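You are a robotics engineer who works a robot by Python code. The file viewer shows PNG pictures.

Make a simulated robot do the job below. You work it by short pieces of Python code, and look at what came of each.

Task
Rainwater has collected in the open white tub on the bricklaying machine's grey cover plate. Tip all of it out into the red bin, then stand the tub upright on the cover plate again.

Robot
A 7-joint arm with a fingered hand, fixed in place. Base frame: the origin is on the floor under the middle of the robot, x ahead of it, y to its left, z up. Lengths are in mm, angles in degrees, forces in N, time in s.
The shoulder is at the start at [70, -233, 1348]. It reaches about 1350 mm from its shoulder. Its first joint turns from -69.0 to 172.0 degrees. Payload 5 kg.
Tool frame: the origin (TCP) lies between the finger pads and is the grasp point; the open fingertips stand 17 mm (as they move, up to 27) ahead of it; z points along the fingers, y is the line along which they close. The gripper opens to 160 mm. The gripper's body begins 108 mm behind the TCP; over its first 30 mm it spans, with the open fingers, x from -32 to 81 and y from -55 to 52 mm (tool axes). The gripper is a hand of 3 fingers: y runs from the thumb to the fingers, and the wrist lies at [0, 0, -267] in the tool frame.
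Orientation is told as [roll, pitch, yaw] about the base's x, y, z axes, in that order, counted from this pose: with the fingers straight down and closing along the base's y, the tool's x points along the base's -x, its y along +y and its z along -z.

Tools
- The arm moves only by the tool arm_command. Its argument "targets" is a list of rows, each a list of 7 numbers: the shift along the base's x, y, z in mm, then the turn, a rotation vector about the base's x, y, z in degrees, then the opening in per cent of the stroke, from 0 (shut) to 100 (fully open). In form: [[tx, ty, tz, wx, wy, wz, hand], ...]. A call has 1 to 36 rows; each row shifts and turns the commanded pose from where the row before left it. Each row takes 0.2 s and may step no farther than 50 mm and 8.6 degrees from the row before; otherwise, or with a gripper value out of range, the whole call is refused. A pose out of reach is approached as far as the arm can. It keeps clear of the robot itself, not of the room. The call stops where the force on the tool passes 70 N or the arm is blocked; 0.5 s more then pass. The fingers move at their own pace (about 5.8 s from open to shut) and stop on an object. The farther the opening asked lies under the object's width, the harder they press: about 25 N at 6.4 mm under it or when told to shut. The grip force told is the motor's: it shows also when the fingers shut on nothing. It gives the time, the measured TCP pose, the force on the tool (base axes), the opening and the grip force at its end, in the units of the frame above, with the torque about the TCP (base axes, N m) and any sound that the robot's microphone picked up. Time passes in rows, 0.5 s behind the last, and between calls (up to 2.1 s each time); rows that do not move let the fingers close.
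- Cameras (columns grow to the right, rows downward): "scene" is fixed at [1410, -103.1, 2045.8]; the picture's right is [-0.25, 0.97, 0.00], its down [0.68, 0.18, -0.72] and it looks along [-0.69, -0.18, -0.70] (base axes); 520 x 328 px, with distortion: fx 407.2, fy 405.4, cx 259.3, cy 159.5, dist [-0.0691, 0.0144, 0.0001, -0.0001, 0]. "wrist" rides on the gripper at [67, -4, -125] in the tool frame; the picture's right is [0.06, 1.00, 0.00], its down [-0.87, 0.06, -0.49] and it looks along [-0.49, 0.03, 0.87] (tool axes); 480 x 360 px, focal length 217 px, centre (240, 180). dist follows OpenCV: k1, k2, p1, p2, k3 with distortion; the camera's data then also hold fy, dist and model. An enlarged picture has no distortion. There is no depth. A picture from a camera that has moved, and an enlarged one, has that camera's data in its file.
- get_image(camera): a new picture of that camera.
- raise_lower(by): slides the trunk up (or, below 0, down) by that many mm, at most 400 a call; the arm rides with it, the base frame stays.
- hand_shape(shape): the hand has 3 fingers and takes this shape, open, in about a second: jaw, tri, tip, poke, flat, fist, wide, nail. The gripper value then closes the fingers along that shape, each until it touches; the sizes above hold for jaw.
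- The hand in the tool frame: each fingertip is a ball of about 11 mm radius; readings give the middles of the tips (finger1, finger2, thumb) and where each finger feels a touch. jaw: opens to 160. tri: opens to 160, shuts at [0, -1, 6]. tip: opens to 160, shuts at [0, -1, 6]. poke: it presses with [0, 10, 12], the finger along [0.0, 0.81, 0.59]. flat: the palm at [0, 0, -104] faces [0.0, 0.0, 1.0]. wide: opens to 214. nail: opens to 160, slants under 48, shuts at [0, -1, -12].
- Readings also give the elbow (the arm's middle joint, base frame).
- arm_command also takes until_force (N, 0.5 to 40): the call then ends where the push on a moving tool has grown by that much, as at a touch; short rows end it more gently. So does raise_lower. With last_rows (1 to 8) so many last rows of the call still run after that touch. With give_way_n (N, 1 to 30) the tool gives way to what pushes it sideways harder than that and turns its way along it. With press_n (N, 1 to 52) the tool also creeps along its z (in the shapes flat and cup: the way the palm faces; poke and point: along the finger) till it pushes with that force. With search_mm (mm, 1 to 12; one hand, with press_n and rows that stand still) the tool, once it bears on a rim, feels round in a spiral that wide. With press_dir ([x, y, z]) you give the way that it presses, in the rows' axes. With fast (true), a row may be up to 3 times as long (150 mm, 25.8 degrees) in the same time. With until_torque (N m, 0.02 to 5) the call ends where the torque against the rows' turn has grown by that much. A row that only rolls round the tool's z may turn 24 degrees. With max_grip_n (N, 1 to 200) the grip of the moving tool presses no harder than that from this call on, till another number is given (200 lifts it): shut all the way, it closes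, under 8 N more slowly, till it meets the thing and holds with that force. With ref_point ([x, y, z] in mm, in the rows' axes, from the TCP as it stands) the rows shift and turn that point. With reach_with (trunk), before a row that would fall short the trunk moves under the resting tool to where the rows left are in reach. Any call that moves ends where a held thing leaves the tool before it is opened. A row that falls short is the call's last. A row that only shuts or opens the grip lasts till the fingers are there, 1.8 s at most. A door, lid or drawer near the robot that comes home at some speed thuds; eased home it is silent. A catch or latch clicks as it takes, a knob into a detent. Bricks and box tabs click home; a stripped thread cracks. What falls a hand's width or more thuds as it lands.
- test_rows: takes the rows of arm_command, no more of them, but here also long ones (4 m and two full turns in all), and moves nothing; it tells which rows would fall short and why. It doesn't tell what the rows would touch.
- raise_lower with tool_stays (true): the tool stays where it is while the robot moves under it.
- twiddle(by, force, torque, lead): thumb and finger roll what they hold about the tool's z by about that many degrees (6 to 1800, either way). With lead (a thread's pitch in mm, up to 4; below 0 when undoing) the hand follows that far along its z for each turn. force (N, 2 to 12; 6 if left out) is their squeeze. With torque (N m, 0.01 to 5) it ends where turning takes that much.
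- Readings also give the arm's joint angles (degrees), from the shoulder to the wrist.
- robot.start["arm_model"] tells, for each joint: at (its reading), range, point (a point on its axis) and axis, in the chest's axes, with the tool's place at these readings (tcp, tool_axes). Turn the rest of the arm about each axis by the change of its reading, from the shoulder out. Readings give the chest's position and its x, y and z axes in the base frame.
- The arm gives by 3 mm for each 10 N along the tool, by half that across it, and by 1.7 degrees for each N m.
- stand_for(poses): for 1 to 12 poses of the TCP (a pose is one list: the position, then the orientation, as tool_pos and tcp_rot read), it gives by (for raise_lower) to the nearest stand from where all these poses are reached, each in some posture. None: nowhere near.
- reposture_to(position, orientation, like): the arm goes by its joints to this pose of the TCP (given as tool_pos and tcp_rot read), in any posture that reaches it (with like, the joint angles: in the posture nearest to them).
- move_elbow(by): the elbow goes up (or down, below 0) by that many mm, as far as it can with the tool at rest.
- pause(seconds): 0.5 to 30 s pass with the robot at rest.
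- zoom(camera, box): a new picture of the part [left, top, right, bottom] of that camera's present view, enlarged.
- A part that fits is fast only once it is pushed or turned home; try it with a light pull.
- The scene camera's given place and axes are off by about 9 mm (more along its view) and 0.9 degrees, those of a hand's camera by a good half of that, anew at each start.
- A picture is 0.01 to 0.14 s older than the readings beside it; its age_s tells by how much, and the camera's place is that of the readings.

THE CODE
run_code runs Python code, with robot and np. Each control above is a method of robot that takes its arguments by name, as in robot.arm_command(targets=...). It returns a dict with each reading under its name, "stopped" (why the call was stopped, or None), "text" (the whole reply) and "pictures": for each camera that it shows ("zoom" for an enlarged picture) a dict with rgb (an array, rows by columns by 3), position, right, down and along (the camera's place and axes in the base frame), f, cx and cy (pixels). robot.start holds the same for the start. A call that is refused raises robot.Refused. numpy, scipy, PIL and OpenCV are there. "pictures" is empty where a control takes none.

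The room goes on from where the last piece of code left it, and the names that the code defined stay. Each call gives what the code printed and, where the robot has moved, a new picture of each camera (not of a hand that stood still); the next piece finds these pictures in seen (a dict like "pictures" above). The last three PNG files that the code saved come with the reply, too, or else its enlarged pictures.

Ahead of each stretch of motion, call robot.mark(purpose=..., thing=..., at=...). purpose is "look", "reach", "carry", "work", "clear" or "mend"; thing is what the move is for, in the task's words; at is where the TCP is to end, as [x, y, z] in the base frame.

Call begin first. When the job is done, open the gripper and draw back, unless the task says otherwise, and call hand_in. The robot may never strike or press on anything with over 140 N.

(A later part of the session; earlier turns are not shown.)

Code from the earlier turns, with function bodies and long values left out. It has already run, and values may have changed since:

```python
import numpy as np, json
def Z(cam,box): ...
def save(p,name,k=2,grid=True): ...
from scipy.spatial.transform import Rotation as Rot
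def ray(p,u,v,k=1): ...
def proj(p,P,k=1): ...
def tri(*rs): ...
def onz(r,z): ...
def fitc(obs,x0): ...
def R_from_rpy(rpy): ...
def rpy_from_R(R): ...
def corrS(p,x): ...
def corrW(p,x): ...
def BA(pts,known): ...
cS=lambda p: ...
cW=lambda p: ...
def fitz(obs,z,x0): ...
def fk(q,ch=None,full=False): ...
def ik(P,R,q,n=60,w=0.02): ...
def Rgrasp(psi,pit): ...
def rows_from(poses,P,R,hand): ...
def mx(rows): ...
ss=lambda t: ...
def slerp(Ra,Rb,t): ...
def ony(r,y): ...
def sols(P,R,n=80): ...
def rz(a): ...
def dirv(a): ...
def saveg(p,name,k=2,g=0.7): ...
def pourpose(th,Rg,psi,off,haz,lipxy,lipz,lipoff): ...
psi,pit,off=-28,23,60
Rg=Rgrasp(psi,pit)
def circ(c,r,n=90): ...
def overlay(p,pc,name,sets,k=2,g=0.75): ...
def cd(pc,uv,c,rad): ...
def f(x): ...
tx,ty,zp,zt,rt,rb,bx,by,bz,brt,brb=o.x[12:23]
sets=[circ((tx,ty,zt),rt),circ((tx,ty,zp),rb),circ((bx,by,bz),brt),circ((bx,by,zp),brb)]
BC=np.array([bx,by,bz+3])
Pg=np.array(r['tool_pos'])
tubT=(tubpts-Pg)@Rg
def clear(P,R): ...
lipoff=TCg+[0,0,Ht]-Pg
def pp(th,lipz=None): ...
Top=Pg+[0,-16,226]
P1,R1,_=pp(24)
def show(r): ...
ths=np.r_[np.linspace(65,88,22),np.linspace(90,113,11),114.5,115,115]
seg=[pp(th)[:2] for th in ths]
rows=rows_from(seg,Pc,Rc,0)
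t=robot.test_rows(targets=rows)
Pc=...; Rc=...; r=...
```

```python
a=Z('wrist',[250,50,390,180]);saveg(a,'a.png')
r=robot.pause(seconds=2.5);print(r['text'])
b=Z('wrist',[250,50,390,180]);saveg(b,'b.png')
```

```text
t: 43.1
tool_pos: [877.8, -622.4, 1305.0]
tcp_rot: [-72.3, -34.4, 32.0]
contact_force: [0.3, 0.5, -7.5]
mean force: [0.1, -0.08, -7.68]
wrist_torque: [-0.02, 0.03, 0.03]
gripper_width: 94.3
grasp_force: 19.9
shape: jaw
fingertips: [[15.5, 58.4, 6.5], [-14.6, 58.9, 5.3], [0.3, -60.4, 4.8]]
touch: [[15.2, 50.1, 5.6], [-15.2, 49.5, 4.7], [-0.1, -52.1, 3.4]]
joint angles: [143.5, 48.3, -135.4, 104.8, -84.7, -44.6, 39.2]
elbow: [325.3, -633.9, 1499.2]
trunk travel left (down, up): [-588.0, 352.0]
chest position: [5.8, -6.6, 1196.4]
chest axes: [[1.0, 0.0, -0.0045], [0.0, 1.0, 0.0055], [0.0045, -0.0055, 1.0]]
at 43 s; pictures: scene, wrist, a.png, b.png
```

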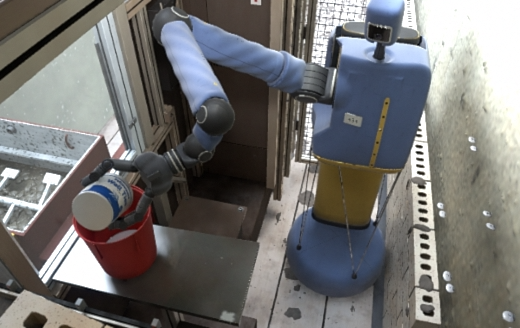

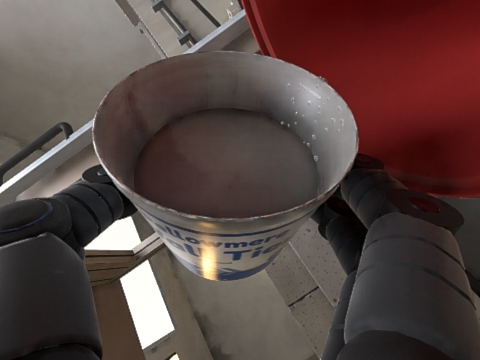

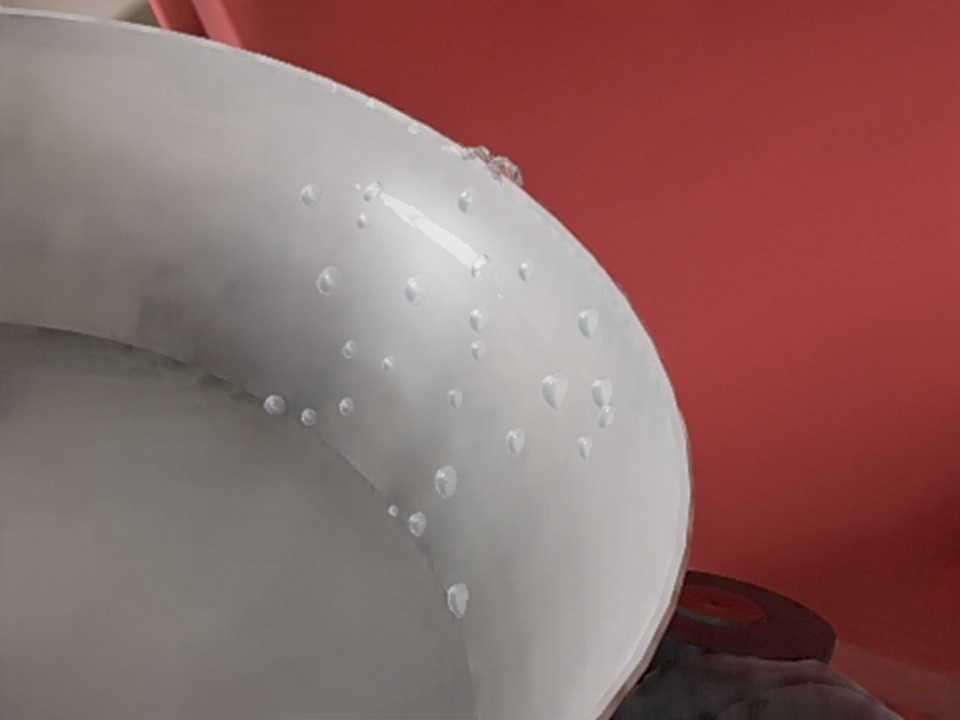

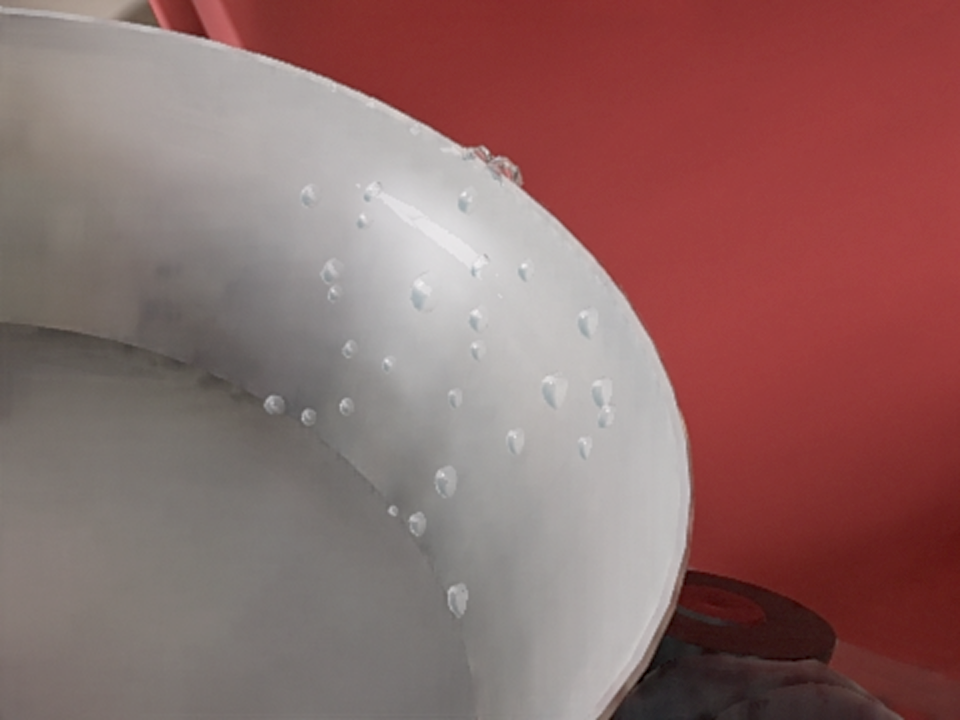

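```python
from scipy.ndimage import gaussian_filter1d
Dn=Pg+[0,0,10]
path=[pp(th)[:2] for th in np.linspace(115,24,92)]
path+=[(P1+(Top-P1)*t,slerp(R1,rz(-8)@Rg,t)) for t in np.linspace(0,1,41)[1:]]
path+=[(Top+(Dn-Top)*np.array([t,1-(1-t)**4,t]),rz(-8*(1-t))@Rg) for t in np.linspace(0,1,56)[1:]]
PPs=np.array([p for p,_ in path]);RV=np.array([Rot.from_matrix(R@Rg.T).as_rotvec() for _,R in path])
def sm(A,sg=5):
    n=25;B=np.vstack([2*A[0]-A[n:0:-1],A,2*A[-1]-A[-2:-n-2:-1]]);return gaussian_filter1d(B,sg,axis=0)[n:-n]
PPs=sm(PPs);RV=sm(RV)
v=np.r_[.25,.55,.85,np.ones(29),.85,.62,.38,.15];u=np.cumsum(v)/v.sum()*(len(path)-1)
ix=np.arange(len(path))
seg=[(np.array([np.interp(a,ix,PPs[:,k]) for k in range(3)]),Rot.from_rotvec([np.interp(a,ix,RV[:,k]) for k in range(3)]).as_matrix()@Rg) for a in u]
rows=rows_from(seg,Pc,Rc,0);cl=min(clear(*p)[0] for p in seg)
t=robot.test_rows(targets=rows);print(mx(rows),cl,t['text'],seg[-1][0])
if 'would fall short' not in t and cl>15:
    robot.mark(purpose='carry',thing='white tub back onto the cover plate',at=[float(a) for a in Pg])
    r=robot.arm_command(targets=rows);print(r['text']);Pc,Rc=seg[-1]
    a=Z('scene',[140,205,250,305]);P=np.array(r['tool_pos']);R=R_from_rpy(r['tcp_rot'])
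    overlay(a,cS(a),'a.png',[P+tubT[-48:]@R.T,P+tubT[:48]@R.T])
```

```text
(36, np.float64(22.469582641560233), np.float64(7.449995234023319)) 19.96531863790925 every row is in reach
fingertips at the last pose, as now bent (base frame): [[862.0, -499.0, 1094.0], [851.0, -494.0, 1067.0], [911.0, -392.0, 1081.0]] [ 878.8 -443.  1082.9]
t: 50.7
tool_pos: [880.1, -443.5, 1083.1]
tcp_rot: [-0.2, 66.6, 152.1]
contact_force: [-0.3, 0.4, -6.6]
wrist_torque: [0.01, -0.02, 0.0]
gripper_width: 94.3
grasp_force: 19.6
shape: jaw
fingertips: [[14.9, 56.6, 6.3], [-15.0, 56.4, 6.5], [-0.6, -60.9, 4.6]]
touch: [[15.3, 50.4, 5.6], [-15.0, 50.0, 5.4], [-0.3, -52.6, 3.8]]
joint angles: [129.1, 47.0, -132.9, 119.1, -71.9, -50.4, -84.9]
elbow: [398.6, -625.6, 1431.9]
joints allow a turn about the tool's z of: [260.0, -90.0]
trunk travel left (down, up): [-588.0, 352.0]
chest position: [5.7, -6.6, 1197.6]
chest axes: [[1.0, 0.0, -0.0047], [0.0, 1.0, 0.0048], [0.0047, -0.0048, 1.0]]
at 51 s; pictures: scene, wrist, a.png
```

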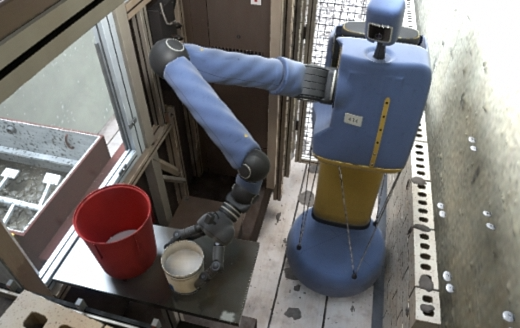

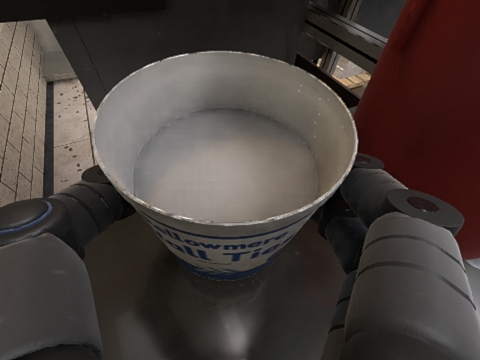

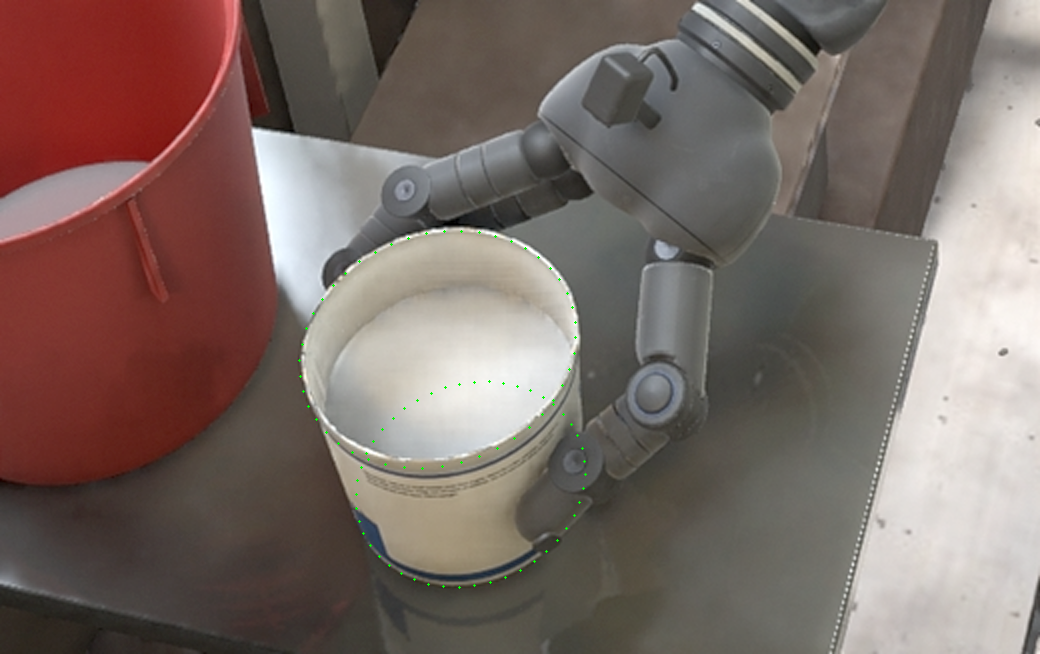

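```python
r=robot.arm_command(targets=[[0,0,-2.5,0,0,0,0]]*3+[[0,0,-1.2,0,0,0,0]]*6,until_force=6.5);print(r['stopped'],r['text'])
```

```text
stopped in row 9: the force on the tool changed by as much as was asked; the commanded pose now lies on the row's line, as far along as the tool got t: 52.9
tool_pos: [879.6, -442.8, 1072.6]
tcp_rot: [0.0, 66.4, 152.2]
contact_force: [0.0, -0.5, -5.1]
wrist_torque: [-0.02, 0.06, 0.04]
gripper_width: 94.3
grasp_force: 20.1
shape: jaw
fingertips: [[14.9, 56.6, 6.3], [-15.0, 56.4, 6.5], [-0.6, -60.9, 4.6]]
touch: [[14.6, 49.9, 4.5], [-15.3, 49.8, 4.5], [-0.4, -51.8, 2.6]]
joint angles: [128.2, 47.0, -133.0, 119.0, -71.5, -51.1, -84.9]
elbow: [404.1, -626.4, 1427.6]
joints allow a turn about the tool's z of: [260.0, -90.0]
trunk travel left (down, up): [-589.0, 351.0]
chest position: [5.3, -6.7, 1197.5]
chest axes: [[1.0, 0.0, -0.0044], [0.0, 1.0, 0.0048], [0.0044, -0.0048, 1.0]]
stopped in row 9: the force on the tool changed by as much as was asked; the commanded pose now lies on the row's line, as far along as the tool got
at 53 s; pictures: scene, wrist
```

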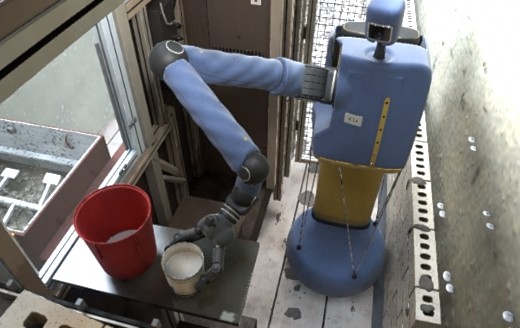

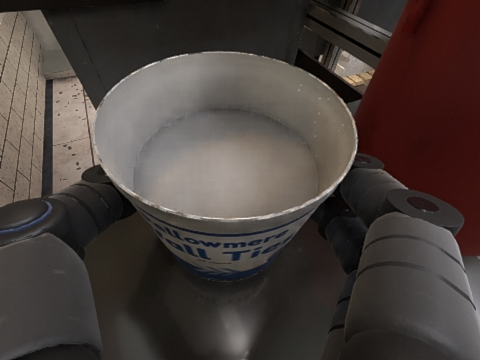

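```python
Pc=np.array(r['tool_pos'])-[0,0,1];End=Pc-dirv(psi)*125+[0,15,135]
robot.mark(purpose='clear',thing='white tub',at=[float(a) for a in End])
r=robot.arm_command(targets=[[0,0,-1,0,0,0,0],[0,0,0,0,0,0,86]]);print(r['text'])
seg=[(Pc-dirv(psi)*125*ss(t)+np.array([0,15*ss(t)**3,135*ss(t)**1.4]),Rg) for t in np.linspace(0,1,11)[1:]]
rows=rows_from(seg,Pc,Rg,[86]*6+[100]*4);t=robot.test_rows(targets=rows);print(t['text'])
if r['gripper_width']>130 and 'would fall short' not in t:
    r=robot.arm_command(targets=rows);print(r['text'])
    a=Z('scene',[50,170,270,328]);overlay(a,cS(a),'a.png',[sets[0],sets[2]])
    b=Z('wrist',[130,100,340,270]);saveg(b,'b.png')
```

```text
t: 54.6
tool_pos: [879.0, -443.2, 1071.8]
tcp_rot: [-0.3, 66.5, 151.9]
contact_force: [-0.6, -0.7, 0.3]
wrist_torque: [-0.02, 0.0, 0.03]
gripper_width: 136.3
grasp_force: 0.0
shape: jaw
fingertips: [[15.6, 78.9, 6.7], [-15.2, 79.5, 6.8], [0.1, -81.0, 4.5]]
joint angles: [128.0, 47.1, -133.0, 119.0, -71.4, -51.3, -84.8]
elbow: [403.9, -624.4, 1426.2]
joints allow a turn about the tool's z of: [260.0, -90.0]
trunk travel left (down, up): [-589.0, 351.0]
chest position: [6.0, -4.3, 1198.5]
chest axes: [[1.0, 0.0, -0.0041], [0.0, 1.0, 0.0046], [0.0041, -0.0046, 1.0]]
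every row is in reach
fingertips at the last pose, as now bent (base frame): [[742.0, -445.0, 1218.0], [732.0, -439.0, 1190.0], [810.0, -300.0, 1205.0]]
t: 57.0
tool_pos: [769.1, -368.7, 1205.4]
tcp_rot: [-0.5, 66.5, 151.9]
contact_force: [0.2, -0.1, 0.0]
wrist_torque: [0.03, -0.04, -0.02]
gripper_width: 159.6
grasp_force: 0.0
shape: jaw
fingertips: [[14.3, 90.6, 6.0], [-15.3, 89.7, 6.9], [-0.2, -92.0, 4.6]]
joint angles: [149.4, 35.2, -138.8, 132.8, -80.4, -33.3, -64.6]
elbow: [336.1, -536.2, 1590.8]
joints allow a turn about the tool's z of: [230.0, -100.0]
trunk travel left (down, up): [-589.0, 351.0]
chest position: [3.3, -5.2, 1199.5]
chest axes: [[1.0, 0.0, -0.0034], [0.0, 1.0, 0.0039], [0.0034, -0.0039, 1.0]]
at 57 s; pictures: scene, wrist, a.png, b.png
```

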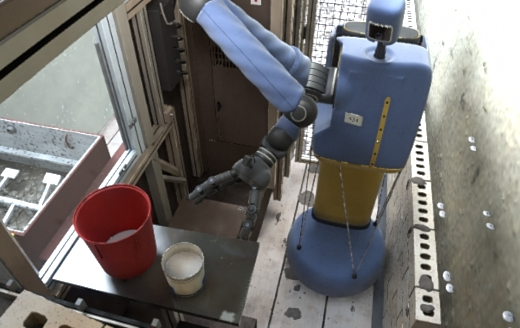

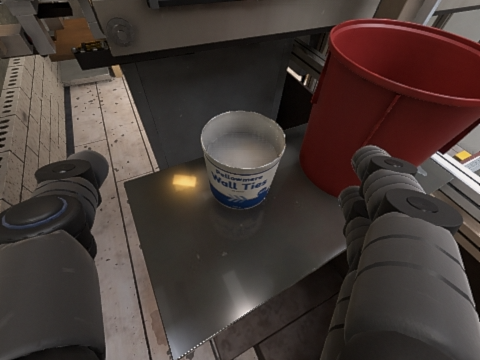

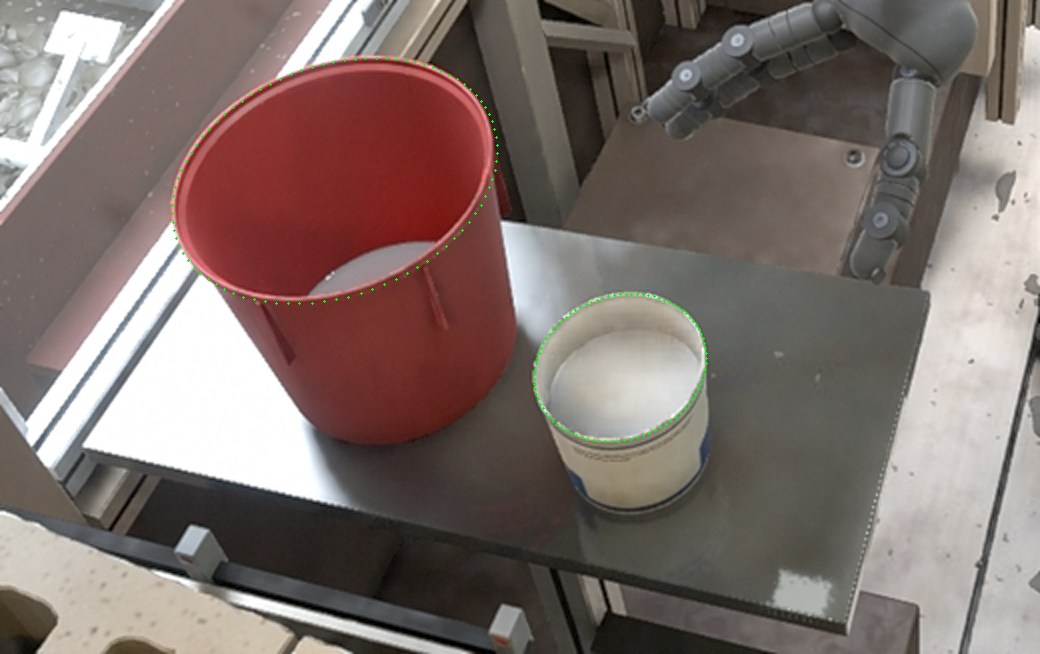

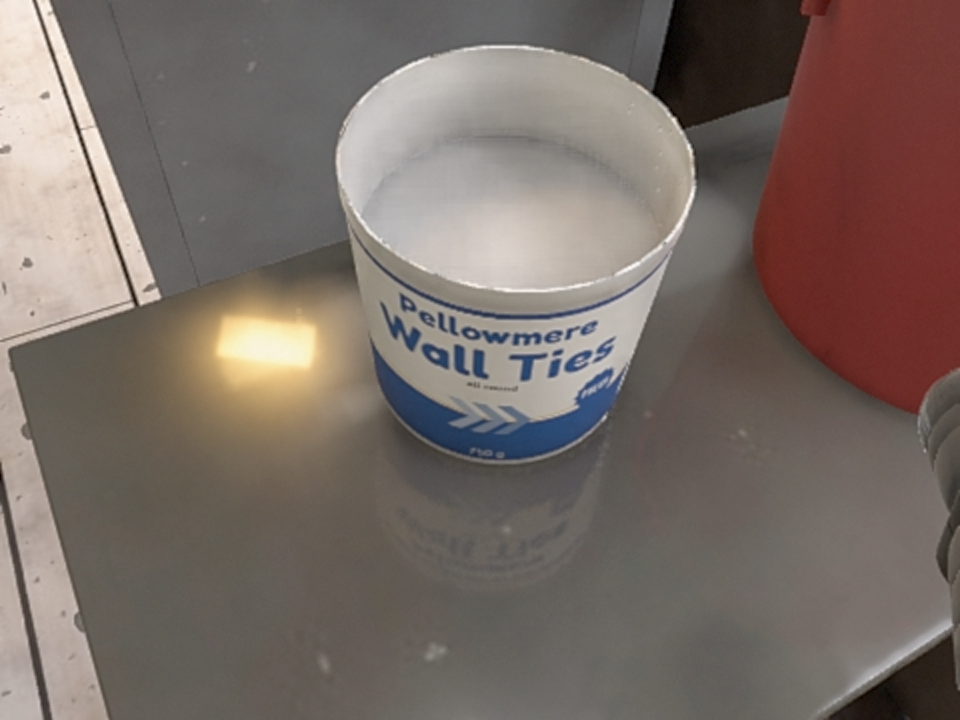

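Request:
hand_in()

```text
Handed in.
```

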